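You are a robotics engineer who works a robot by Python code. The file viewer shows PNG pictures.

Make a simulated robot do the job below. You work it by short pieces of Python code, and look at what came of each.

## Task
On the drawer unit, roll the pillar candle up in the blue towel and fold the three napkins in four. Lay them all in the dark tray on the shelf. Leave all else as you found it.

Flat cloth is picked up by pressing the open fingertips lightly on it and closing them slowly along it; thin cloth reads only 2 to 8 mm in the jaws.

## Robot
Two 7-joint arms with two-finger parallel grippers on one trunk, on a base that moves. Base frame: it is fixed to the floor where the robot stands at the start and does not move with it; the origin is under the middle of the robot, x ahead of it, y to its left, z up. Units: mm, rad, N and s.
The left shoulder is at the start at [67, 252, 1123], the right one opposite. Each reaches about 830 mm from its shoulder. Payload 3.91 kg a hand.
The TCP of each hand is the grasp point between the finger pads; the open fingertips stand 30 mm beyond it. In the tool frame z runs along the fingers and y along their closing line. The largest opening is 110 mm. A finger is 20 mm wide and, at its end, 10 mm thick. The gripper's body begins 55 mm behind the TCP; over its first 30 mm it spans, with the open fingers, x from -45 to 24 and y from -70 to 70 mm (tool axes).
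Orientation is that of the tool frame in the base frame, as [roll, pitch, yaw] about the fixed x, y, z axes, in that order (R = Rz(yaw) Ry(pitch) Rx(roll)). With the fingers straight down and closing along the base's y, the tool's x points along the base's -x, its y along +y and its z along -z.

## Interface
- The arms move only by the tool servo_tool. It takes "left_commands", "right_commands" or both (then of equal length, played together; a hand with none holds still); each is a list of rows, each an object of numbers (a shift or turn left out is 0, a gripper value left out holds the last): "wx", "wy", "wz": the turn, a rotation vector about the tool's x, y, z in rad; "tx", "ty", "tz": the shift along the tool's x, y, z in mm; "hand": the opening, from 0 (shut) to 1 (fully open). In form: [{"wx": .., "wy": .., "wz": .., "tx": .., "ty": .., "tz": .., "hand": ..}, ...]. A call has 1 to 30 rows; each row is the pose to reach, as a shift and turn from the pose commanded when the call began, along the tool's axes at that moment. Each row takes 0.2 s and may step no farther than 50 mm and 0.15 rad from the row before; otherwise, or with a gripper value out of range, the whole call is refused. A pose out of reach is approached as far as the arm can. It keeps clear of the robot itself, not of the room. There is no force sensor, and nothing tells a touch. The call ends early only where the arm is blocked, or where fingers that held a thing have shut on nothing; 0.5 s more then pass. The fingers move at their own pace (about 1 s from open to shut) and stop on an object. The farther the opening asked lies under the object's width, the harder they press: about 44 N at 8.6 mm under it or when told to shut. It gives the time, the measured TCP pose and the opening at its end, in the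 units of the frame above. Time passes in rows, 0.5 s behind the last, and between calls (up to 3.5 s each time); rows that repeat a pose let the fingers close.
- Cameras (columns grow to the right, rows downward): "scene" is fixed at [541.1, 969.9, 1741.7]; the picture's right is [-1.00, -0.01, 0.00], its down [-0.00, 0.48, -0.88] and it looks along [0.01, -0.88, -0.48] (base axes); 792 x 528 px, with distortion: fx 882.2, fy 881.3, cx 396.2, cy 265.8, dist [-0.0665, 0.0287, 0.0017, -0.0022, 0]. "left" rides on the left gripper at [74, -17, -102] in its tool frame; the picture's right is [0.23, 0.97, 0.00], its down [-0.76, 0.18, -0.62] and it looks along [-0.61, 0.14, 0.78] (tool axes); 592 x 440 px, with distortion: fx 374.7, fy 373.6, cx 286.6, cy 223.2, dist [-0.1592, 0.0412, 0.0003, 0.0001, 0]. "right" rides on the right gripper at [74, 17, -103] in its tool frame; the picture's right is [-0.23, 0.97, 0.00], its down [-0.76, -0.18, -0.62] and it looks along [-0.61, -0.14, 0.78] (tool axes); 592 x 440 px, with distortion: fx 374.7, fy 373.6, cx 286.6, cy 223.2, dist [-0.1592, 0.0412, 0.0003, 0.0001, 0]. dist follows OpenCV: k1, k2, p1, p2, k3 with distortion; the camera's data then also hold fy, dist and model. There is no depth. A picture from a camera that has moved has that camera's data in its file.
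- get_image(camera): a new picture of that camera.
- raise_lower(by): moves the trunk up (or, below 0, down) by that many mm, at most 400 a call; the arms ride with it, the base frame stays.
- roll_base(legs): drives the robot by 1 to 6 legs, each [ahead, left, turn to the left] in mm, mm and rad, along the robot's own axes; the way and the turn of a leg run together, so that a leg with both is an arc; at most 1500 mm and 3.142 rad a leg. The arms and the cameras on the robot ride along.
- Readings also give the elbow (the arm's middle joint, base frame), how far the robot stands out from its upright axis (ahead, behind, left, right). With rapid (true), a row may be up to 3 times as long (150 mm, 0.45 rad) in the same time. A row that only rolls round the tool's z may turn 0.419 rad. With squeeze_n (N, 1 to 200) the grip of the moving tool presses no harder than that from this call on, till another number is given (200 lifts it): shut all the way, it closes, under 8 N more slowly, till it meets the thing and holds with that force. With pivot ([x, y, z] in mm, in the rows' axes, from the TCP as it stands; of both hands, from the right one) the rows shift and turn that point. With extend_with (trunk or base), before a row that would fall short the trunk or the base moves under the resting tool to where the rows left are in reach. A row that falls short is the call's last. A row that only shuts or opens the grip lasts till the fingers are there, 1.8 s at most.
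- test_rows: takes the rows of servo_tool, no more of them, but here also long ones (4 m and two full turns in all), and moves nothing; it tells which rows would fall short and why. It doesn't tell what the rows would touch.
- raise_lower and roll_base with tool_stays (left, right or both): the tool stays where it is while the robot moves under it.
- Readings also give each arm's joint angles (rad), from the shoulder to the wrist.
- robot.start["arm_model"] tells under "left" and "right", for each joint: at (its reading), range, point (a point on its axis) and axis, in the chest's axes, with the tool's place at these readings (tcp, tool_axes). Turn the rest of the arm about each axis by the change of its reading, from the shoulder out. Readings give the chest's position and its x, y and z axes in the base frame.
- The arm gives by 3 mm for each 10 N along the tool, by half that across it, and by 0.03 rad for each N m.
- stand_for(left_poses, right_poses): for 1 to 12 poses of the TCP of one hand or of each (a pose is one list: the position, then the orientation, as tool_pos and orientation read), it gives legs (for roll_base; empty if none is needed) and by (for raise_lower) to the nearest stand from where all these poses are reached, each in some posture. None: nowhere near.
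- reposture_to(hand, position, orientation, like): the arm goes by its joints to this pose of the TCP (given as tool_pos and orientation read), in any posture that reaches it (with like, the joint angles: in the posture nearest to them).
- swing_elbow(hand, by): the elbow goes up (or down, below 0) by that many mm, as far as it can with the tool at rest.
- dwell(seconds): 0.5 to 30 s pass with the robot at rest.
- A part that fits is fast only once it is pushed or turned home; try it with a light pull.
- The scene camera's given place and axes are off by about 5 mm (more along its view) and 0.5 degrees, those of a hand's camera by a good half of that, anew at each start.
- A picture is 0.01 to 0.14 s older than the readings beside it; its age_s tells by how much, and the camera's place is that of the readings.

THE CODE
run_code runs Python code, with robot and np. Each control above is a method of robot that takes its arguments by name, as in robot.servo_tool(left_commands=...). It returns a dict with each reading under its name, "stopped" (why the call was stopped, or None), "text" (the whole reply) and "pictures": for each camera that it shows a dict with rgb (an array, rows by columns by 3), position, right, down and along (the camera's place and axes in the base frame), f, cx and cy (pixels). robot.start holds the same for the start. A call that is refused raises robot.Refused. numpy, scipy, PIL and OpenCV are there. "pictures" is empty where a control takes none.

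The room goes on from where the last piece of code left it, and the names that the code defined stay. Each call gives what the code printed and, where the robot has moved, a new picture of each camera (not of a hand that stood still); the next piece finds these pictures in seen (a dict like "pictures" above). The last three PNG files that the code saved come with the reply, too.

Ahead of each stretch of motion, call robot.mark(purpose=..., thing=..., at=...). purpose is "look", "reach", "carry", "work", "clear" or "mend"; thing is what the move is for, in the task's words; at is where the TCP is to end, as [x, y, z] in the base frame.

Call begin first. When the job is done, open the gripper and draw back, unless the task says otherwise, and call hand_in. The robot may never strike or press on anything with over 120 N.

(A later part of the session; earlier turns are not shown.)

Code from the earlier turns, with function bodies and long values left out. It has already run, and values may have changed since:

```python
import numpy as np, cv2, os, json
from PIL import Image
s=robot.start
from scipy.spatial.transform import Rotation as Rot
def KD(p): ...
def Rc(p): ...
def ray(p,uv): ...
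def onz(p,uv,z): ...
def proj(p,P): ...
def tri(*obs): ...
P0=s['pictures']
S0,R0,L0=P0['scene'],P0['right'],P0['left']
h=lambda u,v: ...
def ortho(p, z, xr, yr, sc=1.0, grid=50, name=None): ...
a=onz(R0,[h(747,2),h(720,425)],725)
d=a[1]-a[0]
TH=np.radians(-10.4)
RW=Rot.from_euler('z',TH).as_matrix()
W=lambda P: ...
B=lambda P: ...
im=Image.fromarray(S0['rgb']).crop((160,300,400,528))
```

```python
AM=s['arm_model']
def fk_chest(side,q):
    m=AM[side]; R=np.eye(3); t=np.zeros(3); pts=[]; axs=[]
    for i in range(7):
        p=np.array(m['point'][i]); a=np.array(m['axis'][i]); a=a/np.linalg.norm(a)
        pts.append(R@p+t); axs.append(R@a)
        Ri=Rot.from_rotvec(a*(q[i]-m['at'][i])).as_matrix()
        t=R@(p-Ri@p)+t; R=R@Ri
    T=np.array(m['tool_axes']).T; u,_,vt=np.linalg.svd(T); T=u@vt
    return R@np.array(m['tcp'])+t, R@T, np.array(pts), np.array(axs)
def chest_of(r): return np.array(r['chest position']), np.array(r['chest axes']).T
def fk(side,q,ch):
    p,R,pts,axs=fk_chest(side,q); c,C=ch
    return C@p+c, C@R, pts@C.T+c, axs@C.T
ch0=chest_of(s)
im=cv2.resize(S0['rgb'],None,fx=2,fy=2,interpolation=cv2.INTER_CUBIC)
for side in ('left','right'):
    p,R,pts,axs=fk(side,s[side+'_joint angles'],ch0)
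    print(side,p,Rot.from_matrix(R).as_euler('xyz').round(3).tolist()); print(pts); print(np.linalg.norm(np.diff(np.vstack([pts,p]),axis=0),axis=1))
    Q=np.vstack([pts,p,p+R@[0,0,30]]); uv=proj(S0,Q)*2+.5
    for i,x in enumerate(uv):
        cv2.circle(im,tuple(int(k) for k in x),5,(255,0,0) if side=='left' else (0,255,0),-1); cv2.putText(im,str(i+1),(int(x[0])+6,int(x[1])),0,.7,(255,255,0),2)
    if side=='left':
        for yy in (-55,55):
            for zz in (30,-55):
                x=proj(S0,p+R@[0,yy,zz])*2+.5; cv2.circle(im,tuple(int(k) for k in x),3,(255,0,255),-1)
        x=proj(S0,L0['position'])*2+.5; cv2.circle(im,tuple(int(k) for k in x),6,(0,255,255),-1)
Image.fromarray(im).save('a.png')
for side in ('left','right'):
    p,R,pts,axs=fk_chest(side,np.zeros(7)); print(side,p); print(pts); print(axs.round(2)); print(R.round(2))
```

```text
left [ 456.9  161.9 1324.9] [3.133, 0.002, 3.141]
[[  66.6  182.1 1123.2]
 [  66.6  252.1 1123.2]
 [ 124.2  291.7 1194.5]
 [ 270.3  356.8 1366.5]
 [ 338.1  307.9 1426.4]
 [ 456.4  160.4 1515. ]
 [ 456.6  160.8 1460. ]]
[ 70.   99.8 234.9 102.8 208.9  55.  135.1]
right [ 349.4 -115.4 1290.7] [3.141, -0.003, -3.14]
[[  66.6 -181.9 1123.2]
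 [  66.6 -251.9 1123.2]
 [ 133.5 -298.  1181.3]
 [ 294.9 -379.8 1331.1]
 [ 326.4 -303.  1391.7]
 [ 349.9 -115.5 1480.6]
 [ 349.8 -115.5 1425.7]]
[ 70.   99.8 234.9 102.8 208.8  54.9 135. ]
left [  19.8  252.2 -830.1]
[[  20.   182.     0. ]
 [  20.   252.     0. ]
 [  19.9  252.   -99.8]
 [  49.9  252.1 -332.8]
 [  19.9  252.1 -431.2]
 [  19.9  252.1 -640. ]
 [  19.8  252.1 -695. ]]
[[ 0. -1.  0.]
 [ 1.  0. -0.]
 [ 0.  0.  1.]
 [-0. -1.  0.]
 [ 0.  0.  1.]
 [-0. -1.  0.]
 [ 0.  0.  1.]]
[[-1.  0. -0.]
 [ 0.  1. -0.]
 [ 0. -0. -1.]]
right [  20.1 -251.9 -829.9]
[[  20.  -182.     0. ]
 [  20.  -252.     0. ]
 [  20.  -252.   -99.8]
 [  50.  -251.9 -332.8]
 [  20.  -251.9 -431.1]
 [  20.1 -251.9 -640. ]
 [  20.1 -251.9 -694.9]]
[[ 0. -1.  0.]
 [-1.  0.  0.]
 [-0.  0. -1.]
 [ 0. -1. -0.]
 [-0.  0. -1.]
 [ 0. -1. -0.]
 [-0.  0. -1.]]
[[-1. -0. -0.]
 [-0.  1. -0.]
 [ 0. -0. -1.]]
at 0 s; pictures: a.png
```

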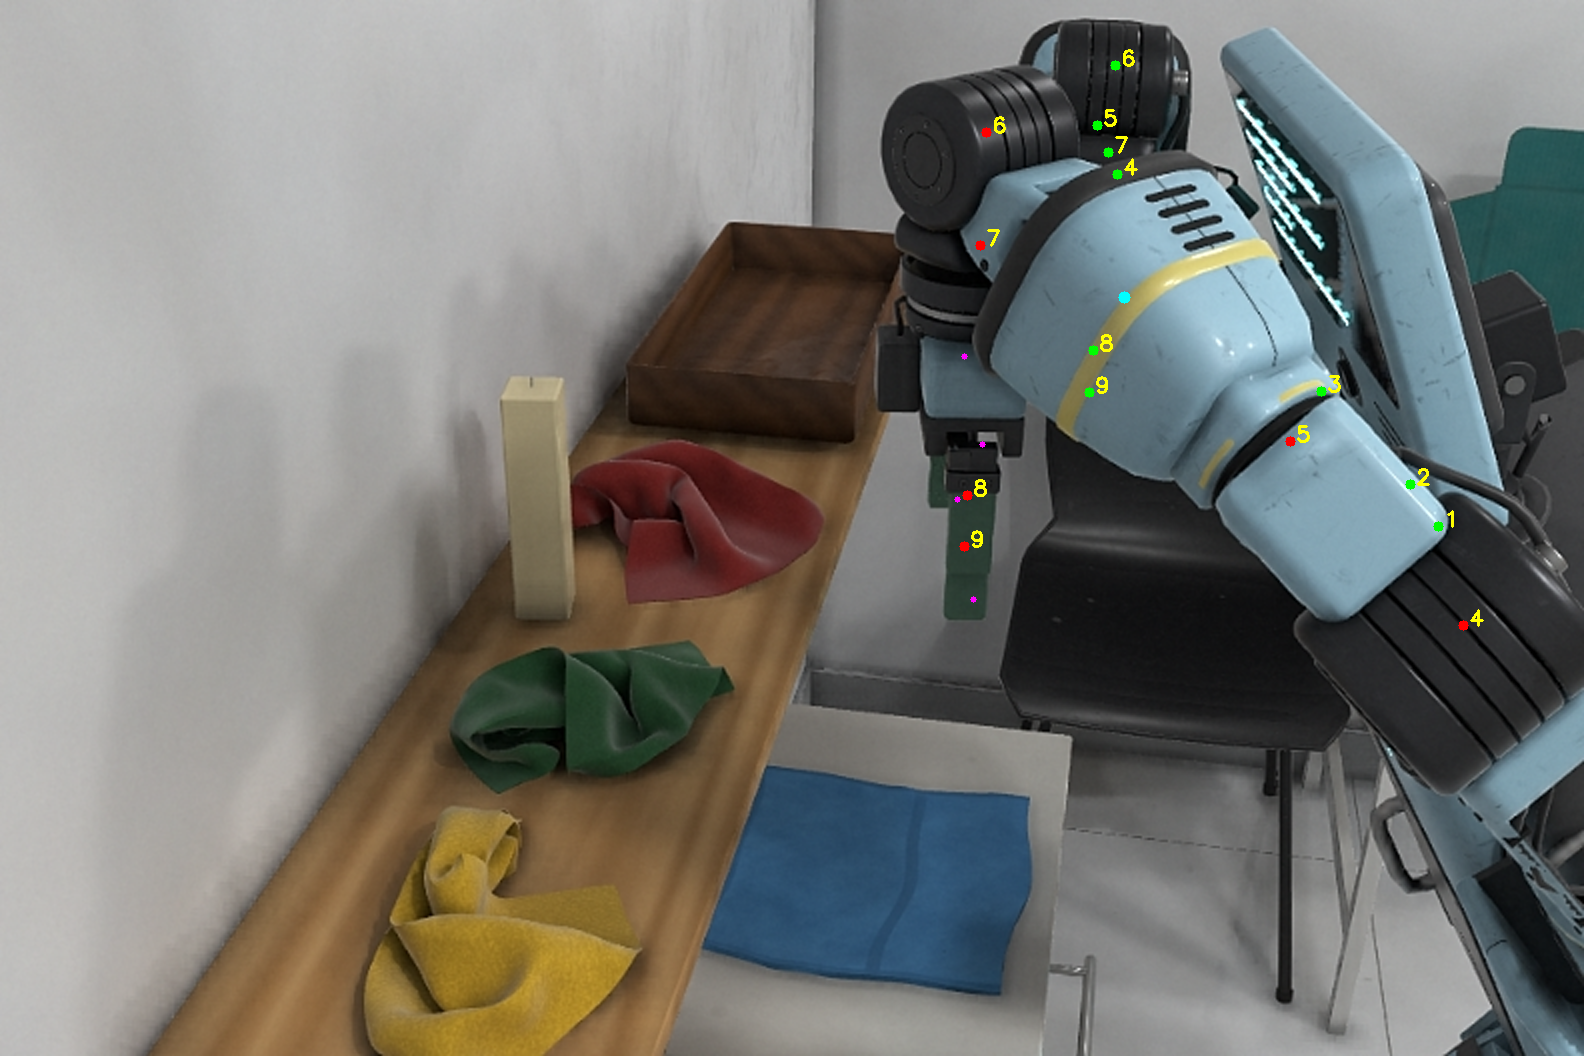

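```python
lib=r'''
import numpy as np, cv2
from PIL import Image
from scipy.spatial.transform import Rotation as Rot, RotationSpline, Slerp
from scipy.interpolate import PchipInterpolator
from scipy.optimize import least_squares
rad=np.radians
RDOWN=np.diag([-1.,1,-1])
def ori(yaw=0,pitch=0,roll=0,spin=0):
    """wall-frame tool orientation (deg). pitch>0: fingers swing toward heading; roll>0: fingers swing to the left of heading; spin about the fingers (ccw from above)"""
    return (Rot.from_euler('z',yaw,degrees=True)*Rot.from_euler('y',-pitch,degrees=True)*Rot.from_euler('x',roll,degrees=True)*Rot.from_euler('z',spin,degrees=True)).as_matrix()@RDOWN
def frame(z,y):
    z=np.array(z,float); z/=np.linalg.norm(z); y=np.array(y,float); y=y-z*(y@z); y/=np.linalg.norm(y)
    return np.stack([np.cross(y,z),y,z],1)
ZT=725.; ZS=1061.
BOXES={'shelf':([548,-800,1035],[812,470,1061]),'unit':([356,-421,0],[812,88,725]),'wall':([810,-2000,0],[1000,2000,2500]),'tray':([570,-772,1061],[780,-356,1119])}
def bdist(P,b):
    lo,hi=np.array(b[0],float),np.array(b[1],float)
    d=np.maximum(lo-P,P-hi); return np.linalg.norm(np.maximum(d,0),axis=-1)+np.minimum(d.max(-1),0)
def chW(ch): return W(ch[0]), RW.T@ch[1]
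def hand_spheres(side,p,R):
    sg=-1 if side=='left' else 1
    L=[([x,y,z],r) for x in(-33,12) for y in (-58,0,58) for z,r in((-67,12),(-100,12))]+[([74,17*sg,-110],24),([0,0,-135],42),([0,0,-190],50)]
    return np.array([p+R@np.array(a,float) for a,r in L]),np.array([r for a,r in L],float)
def spheres(side,q,ch):
    p,R,pts,axs=fk(side,q,ch)
    C,r=hand_spheres(side,p,R)
    w,e5,e,s3=pts[5],pts[4],pts[3],pts[2]; d=(e5-w)/np.linalg.norm(e5-w)
    C2=[w+d*45,w+d*95,w+d*140,w+d*200,e,(e+s3)/2,s3]; r2=[50,76,72,50,72,62,62]
    return np.vstack([C,C2]),np.r_[r,r2]
def clear(side,q,ch,armonly=False):
    C,r=spheres(side,q,ch)
    if armonly: C,r=C[-8:],r[-8:]
    return {k:float((bdist(C,b)-r).min()) for k,b in BOXES.items()}
def ik(side,p,R,q0,ch,wq=1.0,wc=1.0,elbow=None,qref=None):
    lim=np.array(AM[side]['range']); q0=np.clip(np.array(q0,float),lim[:,0]+.011,lim[:,1]-.011)
    qr=q0 if qref is None else np.array(qref,float)
    def f(q):
        pp,RR,pts,_=fk(side,q,ch)
        C,r=spheres(side,q,ch); C,r=C[-8:],r[-8:]
        cl=np.concatenate([np.maximum(0,30-(bdist(C,b)-r)) for b in BOXES.values()])
        m=np.maximum(0,.3-np.minimum(q-lim[:,0],lim[:,1]-q))
        out=[(pp-p)*3,Rot.from_matrix(RR@R.T).as_rotvec()*900,(q-qr)*wq,m*20,cl*.1*wc]
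        if elbow is not None: out.append([(pts[3][2]-elbow)*.05])
        return np.concatenate(out)
    o=least_squares(f,q0,bounds=(lim[:,0]+.01,lim[:,1]-.01),max_nfev=60,xtol=1e-4,ftol=1e-4)
    pp,RR,pts,_=fk(side,o.x,ch)
    return o.x,float(np.linalg.norm(pp-p)),float(np.linalg.norm(Rot.from_matrix(RR@R.T).as_rotvec())),pts[3]
def f2(a,n=2): return '['+' '.join(f'{x:.{n}f}' for x in np.ravel(a))+']'
def show_ik(side,p,R,q0,ch,tag='',**k):
    q,ep,er,el=ik(side,np.array(p,float),R,q0,ch,**k)
    print(tag,side,f2(q),f'err {ep:.1f} {er:.3f} elbow',f2(el,0),{a:round(b) for a,b in clear(side,q,ch).items()})
    return q
'''
open('lib1.py','w').write(lib); exec(lib)
def ch_at(u,v,dz=0): return (np.array([48.9+u,v,1132.6+dz]),ch0[1])
c=ch_at(0,-167)
qn=[1.0,0.5,-0.6,1.5,0.6,-1.2,0]
q=show_ik('left',[733,-35,1150],ori(10,60),qn,c,'candle cam-down')
q2=show_ik('left',[524,-176,765],ori(90,-30),q,c,'lay (body right)')
q2=show_ik('left',[524,-176,765],ori(-90,-30),q,c,'lay')
q2=show_ik('left',[524,-176,765],ori(90,30),q,c,'lay')
q2=show_ik('left',[524,-176,765],ori(-90,30),q,c,'lay')
for sd,v in (('left',-85),('right',-255)):
    q=show_ik(sd,[400,v,755],ori(0,0),qn,c,'pinch')
    q=show_ik(sd,[270,v,800],ori(0,0),q,c,'drag')
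    q=show_ik(sd,[420,v,770],ori(0,0),q,c,'over')
for u in (400,500,600,650):
    q=show_ik('right',[u,-176,800],ori(0,35),qn,c,'push')
    q=show_ik('right',[u,-176,765],ori(90,0),qn,c,'grab')
q=show_ik('right',[620,-520,1105],ori(90,0),qn,c,'tray')
q=show_ik('right',[700,-520,1095],ori(0,0),qn,c,'tray')
q=show_ik('right',[700,-700,1095],ori(0,20),qn,c,'tray')
q=show_ik('left',[610,280,1091],ori(0,0),qn,c,'yellow')
```

```text
candle cam-down left [1.77 0.10 -0.64 1.34 0.10 -1.57 0.68] err 0.0 0.000 elbow [393 100 1053] {'shelf': 30, 'unit': 256, 'wall': 96, 'tray': 246}
lay (body right) left [1.00 -0.10 -0.39 1.42 0.58 -1.68 2.11] err 0.0 0.000 elbow [252 39 849] {'shelf': 58, 'unit': 70, 'wall': 216, 'tray': 214}
lay left [1.75 -0.24 -1.76 0.82 1.19 -1.75 -0.45] err 0.0 0.000 elbow [366 -22 1021] {'shelf': 26, 'unit': 70, 'wall': 216, 'tray': 113}
lay left [1.31 -0.39 -0.72 0.79 -0.10 -2.00 2.25] err 2.4 0.000 elbow [301 -60 935] {'shelf': 59, 'unit': 73, 'wall': 214, 'tray': 113}
lay left [1.19 0.18 -0.82 1.43 0.98 -1.42 -0.77] err 0.0 0.000 elbow [296 122 883] {'shelf': 58, 'unit': 74, 'wall': 216, 'tray': 258}
pinch left [1.32 0.46 -1.28 1.93 0.93 -1.71 1.32] err 0.0 0.000 elbow [302 206 919] {'shelf': 123, 'unit': 85, 'wall': 357, 'tray': 290}
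drag left [1.51 0.49 -1.60 2.37 1.03 -1.71 1.85] err 0.0 0.000 elbow [329 217 963] {'shelf': 159, 'unit': 140, 'wall': 409, 'tray': 360}
over left [1.58 0.48 -1.52 1.89 1.12 -1.54 1.40] err 0.0 0.000 elbow [342 213 984] {'shelf': 85, 'unit': 100, 'wall': 330, 'tray': 276}
pinch right [1.31 0.47 -1.27 1.94 0.93 -1.71 1.31] err 0.0 0.000 elbow [299 -545 919] {'shelf': 123, 'unit': 85, 'wall': 358, 'tray': 157}
drag right [1.51 0.52 -1.60 2.38 1.02 -1.71 1.83] err 0.0 0.000 elbow [325 -557 963] {'shelf': 162, 'unit': 140, 'wall': 413, 'tray': 192}
over right [1.58 0.50 -1.52 1.90 1.12 -1.54 1.39] err 0.0 0.000 elbow [339 -552 983] {'shelf': 86, 'unit': 100, 'wall': 331, 'tray': 118}
push right [0.53 -0.11 -0.79 2.10 -0.47 -1.73 0.60] err 0.0 0.000 elbow [101 -360 796] {'shelf': 211, 'unit': 111, 'wall': 409, 'tray': 272}
grab right [1.41 0.26 -1.37 1.80 0.96 -1.71 -0.14] err 0.0 0.000 elbow [333 -476 929] {'shelf': 110, 'unit': 95, 'wall': 340, 'tray': 159}
push right [1.08 0.14 -1.02 1.83 0.06 -1.70 1.03] err 0.0 0.000 elbow [266 -440 856] {'shelf': 126, 'unit': 88, 'wall': 309, 'tray': 198}
grab right [1.41 0.14 -1.17 1.42 0.89 -1.71 -0.47] err 0.0 0.000 elbow [339 -438 931] {'shelf': 43, 'unit': 95, 'wall': 240, 'tray': 114}
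push right [1.23 0.06 -0.93 1.46 0.14 -1.50 0.92] err 0.0 0.000 elbow [306 -414 890] {'shelf': 48, 'unit': 99, 'wall': 209, 'tray': 138}
grab right [1.45 -0.13 -0.80 0.83 0.57 -1.65 -0.91] err 0.0 0.000 elbow [347 -353 954] {'shelf': 15, 'unit': 95, 'wall': 140, 'tray': 97}
push right [1.38 0.03 -1.00 1.22 0.26 -1.36 0.92] err 0.0 0.000 elbow [336 -405 927] {'shelf': 30, 'unit': 99, 'wall': 159, 'tray': 107}
grab right [1.73 -0.30 -1.06 0.20 0.92 -1.35 -1.09] err 8.2 0.017 elbow [365 -296 1036] {'shelf': -17, 'unit': 96, 'wall': 98, 'tray': 73}
tray right [2.51 0.64 -1.89 1.02 1.90 -1.72 -1.23] err 0.0 0.000 elbow [326 -595 1238] {'shelf': 99, 'unit': 426, 'wall': 120, 'tray': 41}
tray right [2.26 0.23 -0.98 0.19 0.97 -1.85 -0.07] err 13.5 0.028 elbow [386 -470 1205] {'shelf': 85, 'unit': 396, 'wall': 78, 'tray': 27}
tray right [2.23 0.50 -0.59 0.19 0.66 -1.55 -0.39] err 6.4 0.013 elbow [358 -564 1199] {'shelf': 79, 'unit': 401, 'wall': 96, 'tray': 21}
yellow left [2.50 0.76 -1.93 0.93 1.85 -1.73 0.14] err 0.0 0.000 elbow [307 294 1225] {'shelf': 85, 'unit': 427, 'wall': 150, 'tray': 567}
at 0 s; pictures: none, as the robot has not moved
```

```python
lib2=r'''
ST={'r':robot.start}
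CMD={}
def meas(side,r=None):
    r=r or ST['r']
    return W(r[side+'_tool_pos']), RW.T@Rot.from_euler('xyz',r[side+'_orientation']).as_matrix()
def sync(*sides):
    for sd in sides or ('left','right'):
        p,R=meas(sd); CMD[sd]=[p,R,CMD[sd][2] if sd in CMD else 1.0]
def Q(side): return np.array(ST['r'][side+'_joint angles'])
def CH(): return chW(chest_of(ST['r']))
def status():
    r=ST['r']; print('t',r['clock'],'stopped',r['stopped'],'chest',f2(CH()[0],0),'pitch %.1f'%np.degrees(np.arcsin(-r['chest axes'][0][2])))
    for sd in ('left','right'):
        p,R=meas(sd)
        print(' ',sd,f2(p,1),'z',f2(R[:,2]),'y',f2(R[:,1]),'w',r[sd+'_width'],'dcmd',f2(p-CMD[sd][0],1),'%.3f'%np.linalg.norm(Rot.from_matrix(R@CMD[sd][1].T).as_rotvec()),'q',f2(Q(sd)),'el',f2(W(r[sd+'_elbow']),0),{a:round(b) for a,b in clear(sd,Q(sd),CH()).items() if b<60})
def wpic(p):
    d=dict(p)
    for k in ('position','right','down','along'): d[k]=W(p[k])
    return d
PICS=[]
def snap(*cams):
    out={}
    for c in cams or ('scene','left','right'):
        out[c]=wpic(robot.get_image(camera=c)['pictures'][c])
    PICS.append(out); print('pics #',len(PICS)-1); return out
def mark(purpose,thing,atW): robot.mark(purpose=purpose,thing=thing,at=[round(float(x),1) for x in B(atW)])
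def upd(r):
    ST['r']={**ST['r'],**r}
    if r['stopped']: print('STOPPED:',r['stopped'])
    return r
def eul(R): return [float(x) for x in Rot.from_matrix(RW@R).as_euler('xyz')]
def traj(side,wps,v=200,w=0.6,start=None):
    """wps: list of (pos,R,hand[,nrows]); None keeps the last. Gives per-row poses on a smooth curve."""
    p0,R0_,h0=start or CMD[side]
    P=[np.array(p0,float)];Rs=[R0_];H=[h0];T=[0]
    for wp in wps:
        p=P[-1] if wp[0] is None else np.array(wp[0],float); R=Rs[-1] if wp[1] is None else wp[1]
        hh=H[-1] if len(wp)<3 or wp[2] is None else wp[2]
        ang=np.linalg.norm(Rot.from_matrix(R@Rs[-1].T).as_rotvec())
        n=wp[3] if len(wp)>3 else max(1,int(np.ceil(max(np.linalg.norm(p-P[-1])/(v*.2),ang/(w*.2)))))
        P.append(p);Rs.append(R);H.append(hh);T.append(T[-1]+n)
    t=np.arange(1,T[-1]+1)
    pp=PchipInterpolator(T,np.array(P))(t) if len(T)>2 else P[0]+np.outer(t/T[-1],P[1]-P[0])
    RR=Slerp(T,Rot.from_matrix(np.array(Rs)))(t).as_matrix(); hh=np.interp(t,T,H)
    return [(pp[i],RR[i],float(hh[i])) for i in range(len(t))]
def limit(trs):
    """subdivide rows (in all hands together) that step too far"""
    sides=list(trs); n=max(len(t) for t in trs.values())
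    trs={sd:list(t)+[t[-1]]*(n-len(t)) for sd,t in trs.items()}
    out={sd:[] for sd in sides}; prev={sd:tuple(CMD[sd]) for sd in sides}
    for i in range(n):
        k=1
        for sd in sides:
            a,b=prev[sd],trs[sd][i]
            k=max(k,int(np.ceil(np.linalg.norm(b[0]-a[0])/49)),int(np.ceil(np.linalg.norm(Rot.from_matrix(b[1]@a[1].T).as_rotvec())/.147)))
        for sd in sides:
            a,b=prev[sd],trs[sd][i]; rv=Rot.from_matrix(b[1]@a[1].T).as_rotvec()
            for j in range(1,k+1):
                f=j/k; out[sd].append((a[0]+(b[0]-a[0])*f,Rot.from_rotvec(rv*f).as_matrix()@a[1],a[2]+(b[2]-a[2])*f))
            prev[sd]=b
    return out
def torows(side,tr):
    p0,R0_,_=CMD[side]; rows=[]
    for p,R,hh in tr:
        t=R0_.T@(p-p0); w=Rot.from_matrix(R0_.T@R).as_rotvec()
        rows.append(dict(wx=float(w[0]),wy=float(w[1]),wz=float(w[2]),tx=float(t[0]),ty=float(t[1]),tz=float(t[2]),hand=float(np.clip(hh,0,1))))
    return rows
def sim(left=None,right=None,q0=None,every=1,verbose=False):
    trs=limit({k:t for k,t in (('left',left),('right',right)) if t})
    for sd,tr in trs.items():
        q=Q(sd) if q0 is None else np.array(q0[sd]); worst={}; we=0
        for i,(p,R,hh) in enumerate(tr):
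            if i%every and i!=len(tr)-1: continue
            q,ep,er,el=ik(sd,p,R,q,CH(),wq=20,wc=0); we=max(we,ep)
            cl=clear(sd,q,CH())
            for k,c in cl.items():
                if c<worst.get(k,(1e9,0))[0]: worst[k]=(round(c),i)
            if verbose: print(i,f2(p,0),f2(q),f2(el,0),round(ep,1),{a:round(b) for a,b in cl.items() if b<60})
        print('sim',sd,len(tr),'rows; end q',f2(q),'el',f2(el,0),'err %.1f'%we,worst)
    if q0 is None:
        n=len(tr); idx=np.unique(np.linspace(0,n-1,min(n,30)).round().astype(int))
        t=robot.test_rows(**{sd+'_commands':torows(sd,[tr[i] for i in idx]) for sd,tr in trs.items()})
        print(t['text'][:600])
def go(left=None,right=None,**kw):
    trs=limit({k:t for k,t in (('left',left),('right',right)) if t})
    n=len(next(iter(trs.values()))); k=int(np.ceil(n/30)); cuts=np.linspace(0,n,k+1).round().astype(int)
    for a,b in zip(cuts[:-1],cuts[1:]):
        r=upd(robot.servo_tool(**{sd+'_commands':torows(sd,tr[a:b]) for sd,tr in trs.items()},**kw))
        for sd,tr in trs.items(): CMD[sd]=list(tr[b-1])
        extra=[l for l in r['text'].split('\n') if l.split(':')[0] not in r]
        if extra: print(extra)
        if r['stopped'] or any(np.linalg.norm(meas(sd)[0]-CMD[sd][0])>15 for sd in trs):
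            print('!! ended early / off'); status(); raise RuntimeError('motion ended early')
    return r
def repost(side,p,R,like):
    r=upd(robot.reposture_to(hand=side,position=[float(x) for x in B(p)],orientation=eul(R),like=[float(x) for x in like]))
    CMD[side][0]=np.array(p,float); CMD[side][1]=R; return r
def big(p,name,k=2,box=None,pts=None,rot=False):
    im=p['rgb']; x0,y0=0,0
    if box: x0,y0=box[:2]; im=im[box[1]:box[3],box[0]:box[2]]
    im=cv2.resize(np.ascontiguousarray(im),None,fx=k,fy=k,interpolation=cv2.INTER_CUBIC)
    if box:
        st=10 if k>=5 else 20
        for x in range(int(np.ceil(x0/st)*st),box[2],st): X=int((x-x0+.5)*k); cv2.line(im,(X,0),(X,6),(255,0,255),1); cv2.putText(im,str(x),(X-10,18),0,.35,(255,0,255),1)
        for y in range(int(np.ceil(y0/st)*st),box[3],st): Y=int((y-y0+.5)*k); cv2.line(im,(0,Y),(6,Y),(255,0,255),1); cv2.putText(im,str(y),(8,Y+4),0,.35,(255,0,255),1)
    if pts is not None:
        for i,x in enumerate(proj(p,np.array(pts,float).reshape(-1,3))):
            X=(int((x[0]-x0+.5)*k),int((x[1]-y0+.5)*k)); cv2.circle(im,X,3,(255,0,255),-1); cv2.putText(im,str(i),(X[0]+4,X[1]-4),0,.45,(255,255,0),1)
    if name: Image.fromarray(im).save(name)
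    return im
'''
open('lib2.py','w').write(lib2); exec(lib2)
sync()
PICS.append({c:wpic(p) for c,p in P0.items()})
mark('reach','pillar candle',[457,-6,1325])
r=upd(robot.roll_base(legs=[[-18,-166,-0.180]])); print(r['text']); sync(); status()
```

```text
clock: 2.2
left_tool_pos: [445.8, -85.3, 1324.8]
left_orientation: [3.133, 0.002, 2.959]
left_width: 109.9
left_joint angles: [2.95, 0.407, -1.758, 1.213, -0.848, 2.014, -2.251]
left_elbow: [296.9, 139.0, 1367.1]
right_tool_pos: [290.9, -338.7, 1290.4]
right_orientation: [-3.142, -0.003, 2.962]
right_width: 109.9
right_joint angles: [2.773, 0.48, -1.319, 1.663, -0.808, 2.011, -1.696]
right_elbow: [188.9, -590.0, 1330.9]
trunk travel left (down, up): [-387.0, 127.0]
robot x, y, heading: [-30.9, -162.1, -0.18]
stands out: [510.0, 300.0, 430.0, 450.0]
chest position: [15.3, -171.0, 1132.9]
chest axes: [[0.8689, -0.1588, -0.4688], [0.1794, 0.9838, -0.0006], [0.4613, -0.0836, 0.8833]]
t 2.2 stopped None chest [46 -165 1133] pitch 28.0
  left [453.9 -3.4 1324.8] z [0.00 0.01 -1.00] y [0.00 1.00 0.01] w 109.9 dcmd [0.0 0.0 0.0] 0.000 q [2.95 0.41 -1.76 1.21 -0.85 2.01 -2.25] el [267 190 1367] {}
  right [347.3 -280.6 1290.4] z [-0.00 0.00 -1.00] y [-0.00 1.00 0.00] w 109.9 dcmd [0.0 0.0 0.0] 0.000 q [2.77 0.48 -1.32 1.66 -0.81 2.01 -1.70] el [292 -546 1331] {}
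at 2 s; pictures: scene, right, left
```

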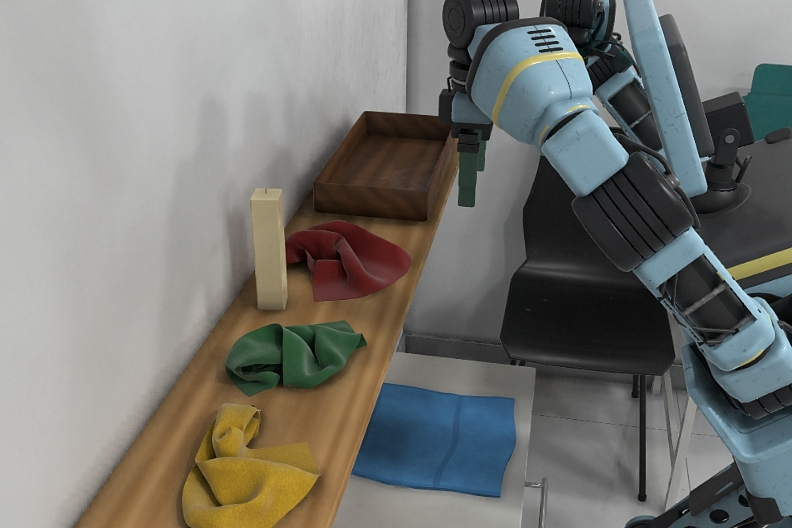

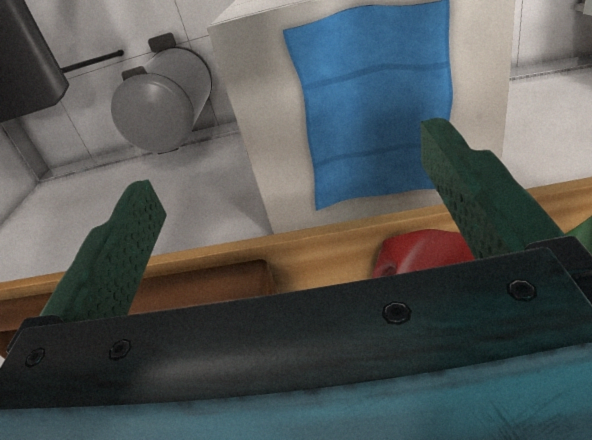

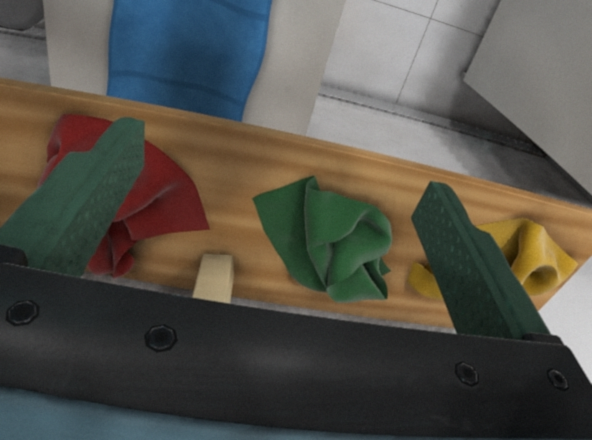

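```python
A=snap()
big(A['left'],'a.png',5,(170,150,410,320))
big(A['right'],'b.png',4,(190,0,530,250))
ortho(A['left'],1061,(520,830),(-330,480),1.9,name='c.png');
```

```text
pics # 1
at 2 s; pictures: a.png, b.png, c.png
```

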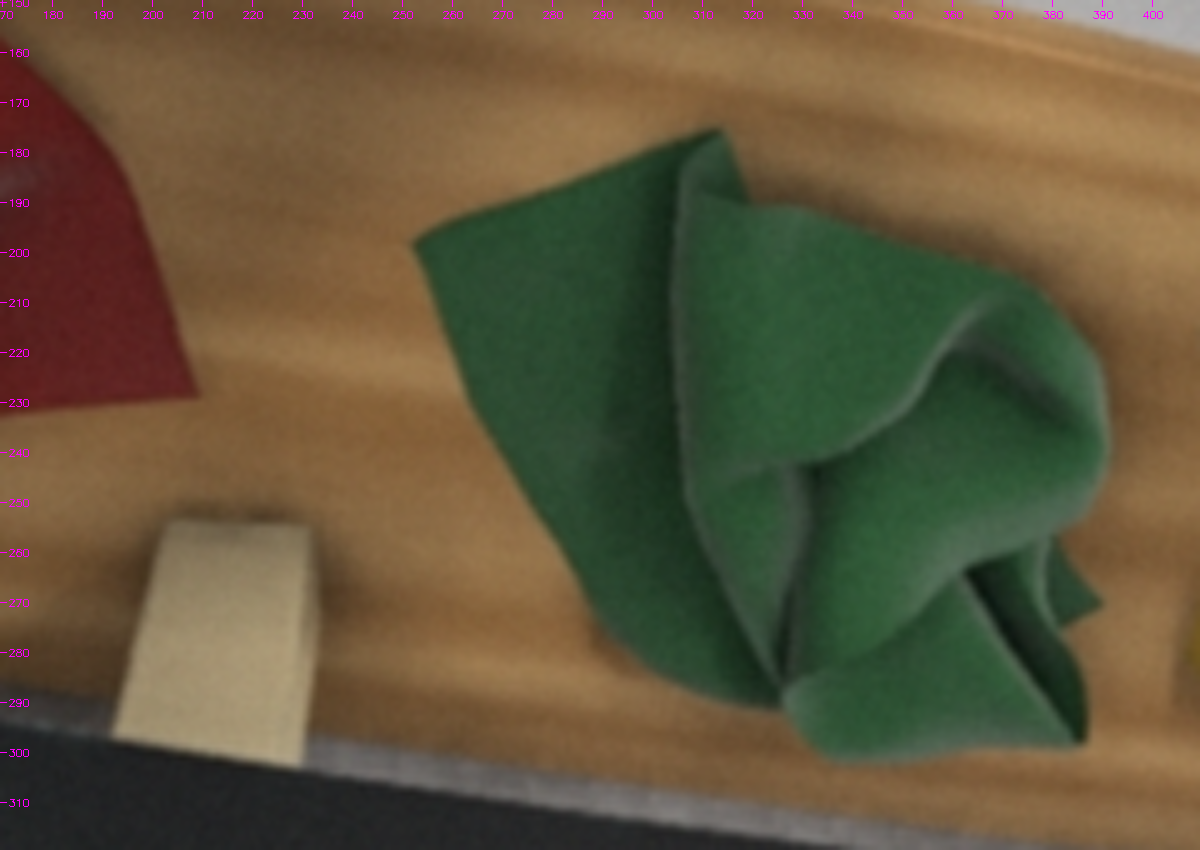

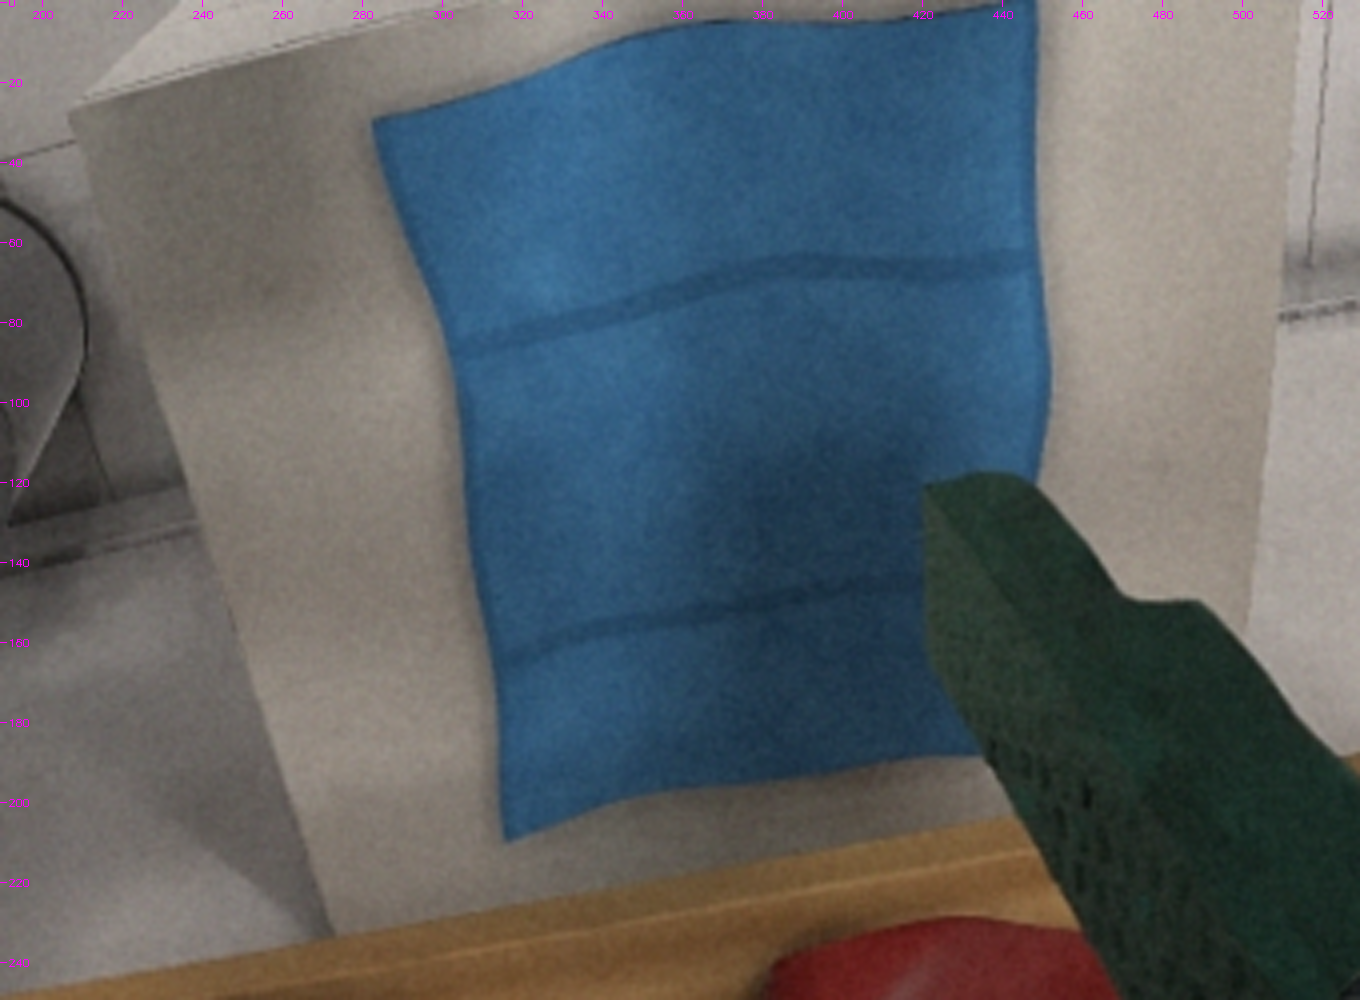

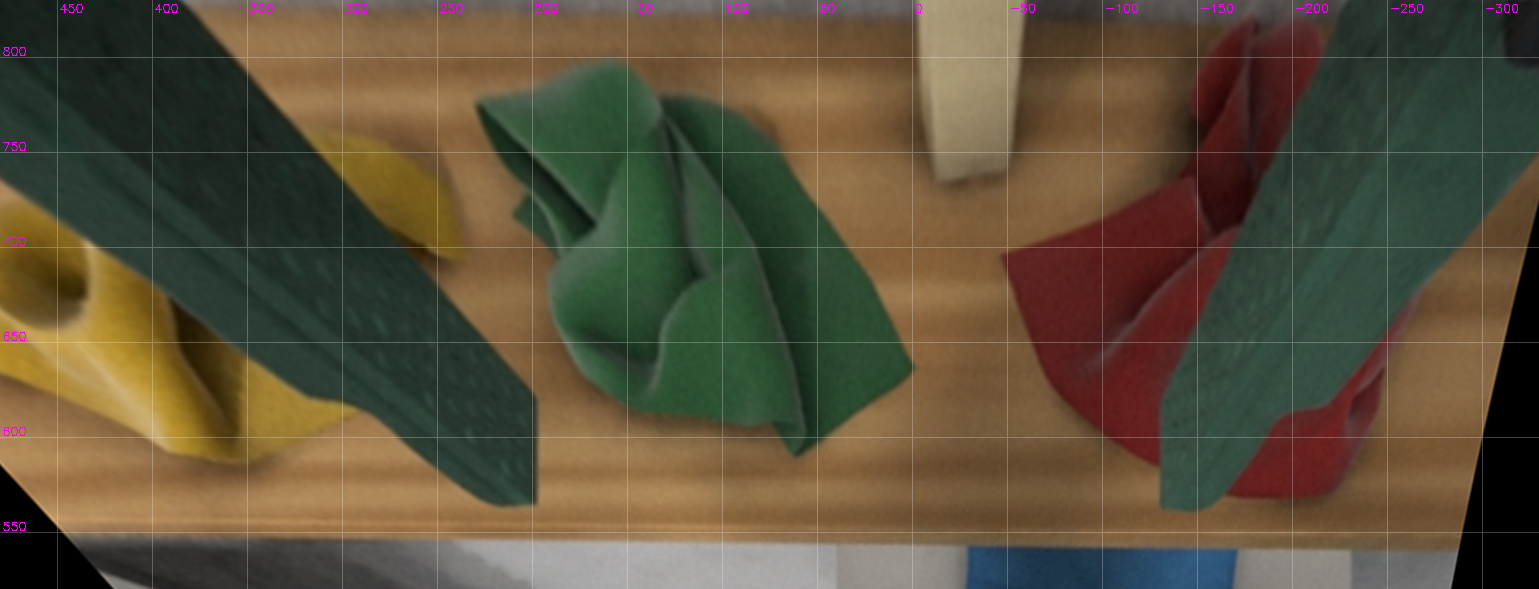

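```python
A0=PICS[0]
print('green C1',tri((A0['left'],h(26,287)),(A['left'],(252.3,198))))
print('green C2',tri((A0['left'],h(130,254)),(A['left'],(313.5,175))))
print('green C3',tri((A0['left'],h(338,491)),(A['left'],(390,270))))
print('towel nr',tri((A0['right'],h(276,61)),(A['right'],(282.3,29))))
print('towel fr',tri((A0['right'],h(350,420)),(A['right'],(315.5,209.8))))
print('unit',tri((A0['right'],h(136,36)),(A['right'],(206.3,28))))
pg=np.array([754,-28,1150.]); Rg=ori(9,60); d=Rg[:,2]
hd=np.array([np.cos(rad(9)),np.sin(rad(9)),0])
tcp=pg-hd*18+[0,0,8]; pre=tcp-d*110
print(tcp,pre)
qa=show_ik('left',pre,Rg,[1.77,.3,-.8,1.5,.3,-1.5,.7],CH(),'pre')
qb=show_ik('left',tcp,Rg,qa,CH(),'grasp')
for f in np.linspace(0,1,11):
    q=Q('left')*(1-f)+qa*f; p,R,_,_=fk('left',q,CH()); print(f2(p,0),f2(R[:,2]),{a:round(b) for a,b in clear('left',q,CH()).items()})
```

```text
green C1 (array([ 625.7,   -1.8, 1073.5]), [1.5, 1.5])
green C2 (array([ 580.1,   58.1, 1075.8]), [0.6, 0.6])
green C3 (array([ 700.7,  199.9, 1076.5]), [0.6, 0.6])
towel nr (array([ 382.8, -297.6,  746.9]), [1.9, 1.9])
towel fr (array([ 749.4, -312.2,  749.3]), [1.1, 1.1])
unit (array([ 351.3, -418.7,  736.9]), [0.5, 0.5])
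[ 736.2  -30.8 1158. ] [ 642.1  -45.7 1213. ]
pre left [2.16 0.38 -1.13 1.63 0.65 -1.71 1.12] err 0.0 0.000 elbow [380 184 1167] {'shelf': 123, 'unit': 377, 'wall': 188, 'tray': 258}
grasp left [2.08 0.31 -1.19 1.30 0.57 -1.41 1.02] err 0.0 0.000 elbow [388 164 1142] {'shelf': 64, 'unit': 352, 'wall': 94, 'tray': 253}
[454 -3 1325] [0.00 0.01 -1.00] {'shelf': 324, 'unit': 465, 'wall': 307, 'tray': 398}
[470 -90 1314] [0.03 -0.38 -0.93] {'shelf': 286, 'unit': 458, 'wall': 285, 'tray': 363}
[475 -166 1332] [0.01 -0.71 -0.70] {'shelf': 269, 'unit': 451, 'wall': 265, 'tray': 346}
[482 -219 1371] [0.02 -0.93 -0.37] {'shelf': 273, 'unit': 444, 'wall': 250, 'tray': 322}
[502 -241 1417] [0.10 -0.99 -0.01] {'shelf': 250, 'unit': 437, 'wall': 241, 'tray': 318}
[539 -234 1450] [0.28 -0.92 0.28] {'shelf': 227, 'unit': 429, 'wall': 222, 'tray': 305}
[587 -206 1456] [0.53 -0.74 0.41] {'shelf': 205, 'unit': 422, 'wall': 202, 'tray': 292}
[634 -166 1428] [0.78 -0.51 0.36] {'shelf': 183, 'unit': 415, 'wall': 190, 'tray': 285}
[665 -123 1368] [0.95 -0.27 0.15] {'shelf': 162, 'unit': 407, 'wall': 187, 'tray': 277}
[669 -83 1291] [0.98 -0.06 -0.17] {'shelf': 144, 'unit': 392, 'wall': 184, 'tray': 262}
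[642 -46 1213] [0.86 0.14 -0.50] {'shelf': 123, 'unit': 377, 'wall': 188, 'tray': 258}
at 2 s; pictures: none, as the robot has not moved
```

```python
mark('reach','pillar candle',pre)
r=repost('left',pre,Rg,qa); status()
A=snap()
cand=np.array([[754+a*np.cos(rad(9))-b*np.sin(rad(9)),-28+a*np.sin(rad(9))+b*np.cos(rad(9)),z] for z in (1061,1150,1239) for a,b in ((-20,-20),(-20,20))])
big(A['left'],'a.png',2,pts=cand);
```

```text
t 8.1 stopped None chest [46 -166 1133] pitch 27.9
  left [642.3 -46.5 1212.9] z [0.85 0.13 -0.50] y [-0.16 0.99 -0.00] w 109.9 dcmd [0.2 -0.8 -0.1] 0.005 q [2.44 0.44 -1.52 1.63 0.91 -1.51 1.32] el [354 201 1241] {}
  right [346.8 -281.6 1290.6] z [-0.00 0.00 -1.00] y [-0.00 1.00 0.00] w 109.9 dcmd [-0.4 -1.0 0.2] 0.000 q [2.77 0.48 -1.32 1.66 -0.81 2.01 -1.70] el [292 -546 1331] {}
pics # 2
at 8 s; pictures: scene, left, a.png
```

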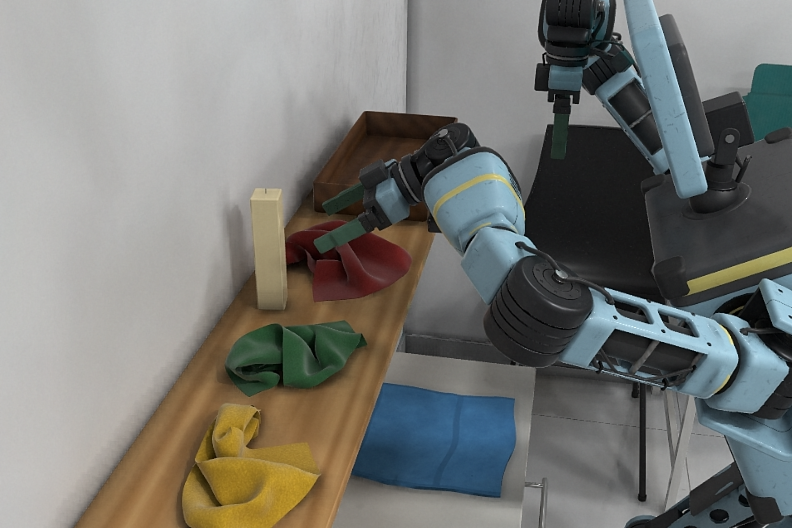

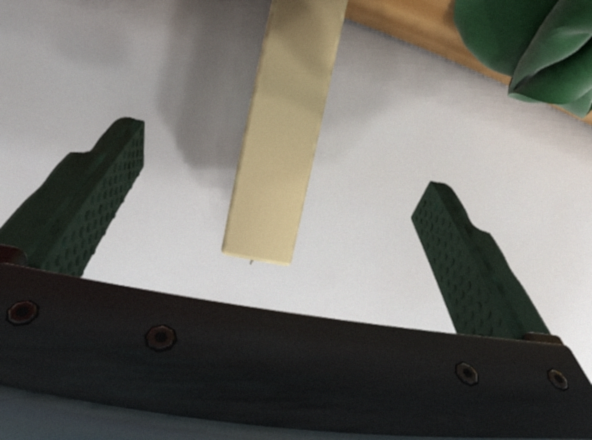

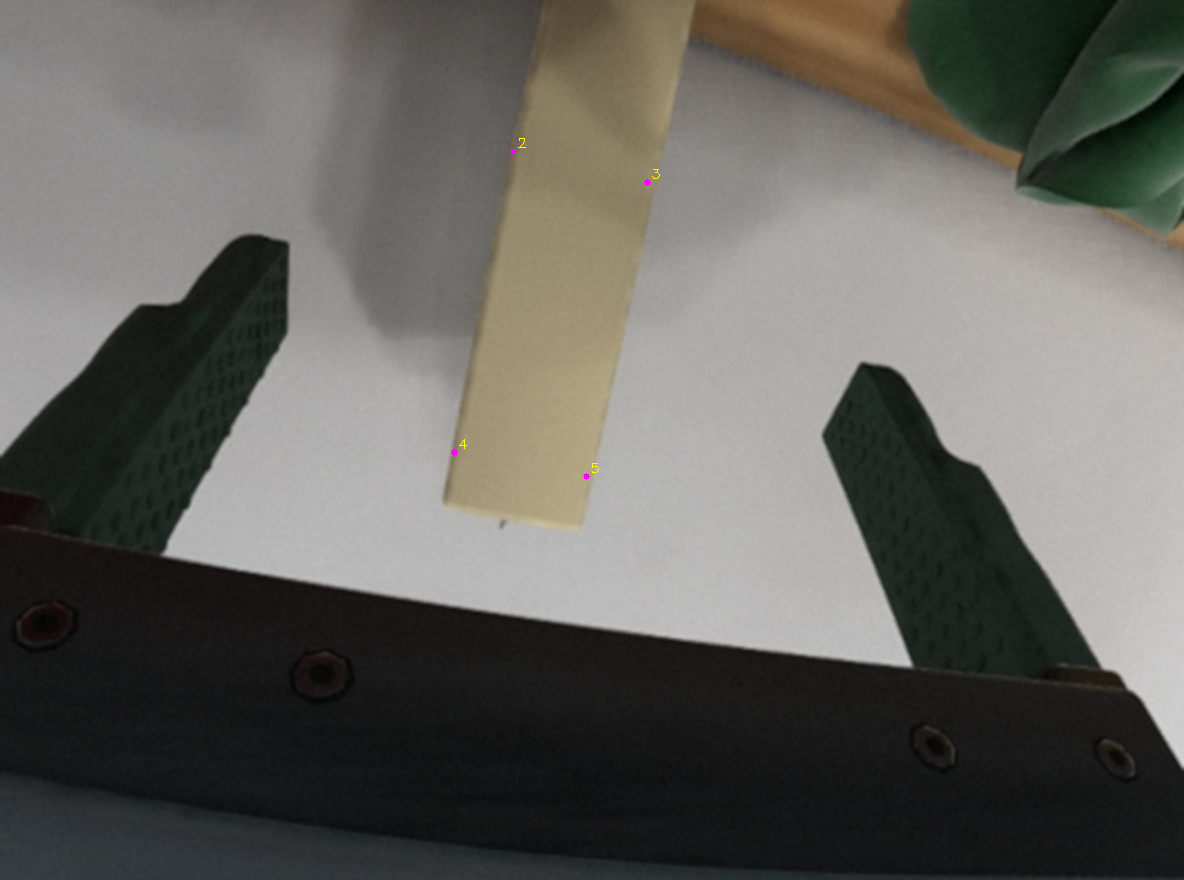

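```python
A1,A2=PICS[1],PICS[2]
print(tri((A2['scene'],h(556,401)),(A2['left'],h(583,528))))
print(tri((A2['scene'],h(564,378)),(A2['left'],h(444,503))))
print('green C4',tri((A1['left'],(386,298.5)),(A2['left'],h(1172,232)),(A2['scene'],(284,386))))
p,R=meas('left'); tips=[p+R@np.array([x,y,30]) for y in (-55,55) for x in (-10,10)]+[p+R@np.array([x,y,30]) for y in (-65,65) for x in (-10,10)]
p2,R2=meas('right'); tips2=[p2+R2@np.array([x,y,30]) for y in (-65,65) for x in (-10,10)]
big(A2['scene'],'a.png',8,(290,140,460,280),pts=tips)
big(A2['scene'],'b.png',8,(510,60,610,180),pts=tips2)
big(A2['left'],'c.png',2,pts=tips);
```

```text
(array([ 724.5,   -8.7, 1248.2]), [5.8, 5.8])
(array([ 731. ,  -49.5, 1247.7]), [6.0, 6.0])
green C4 (array([ 692.5,  188. , 1106.6]), [23.0, 16.3, 38.2])
at 8 s; pictures: a.png, b.png, c.png
```

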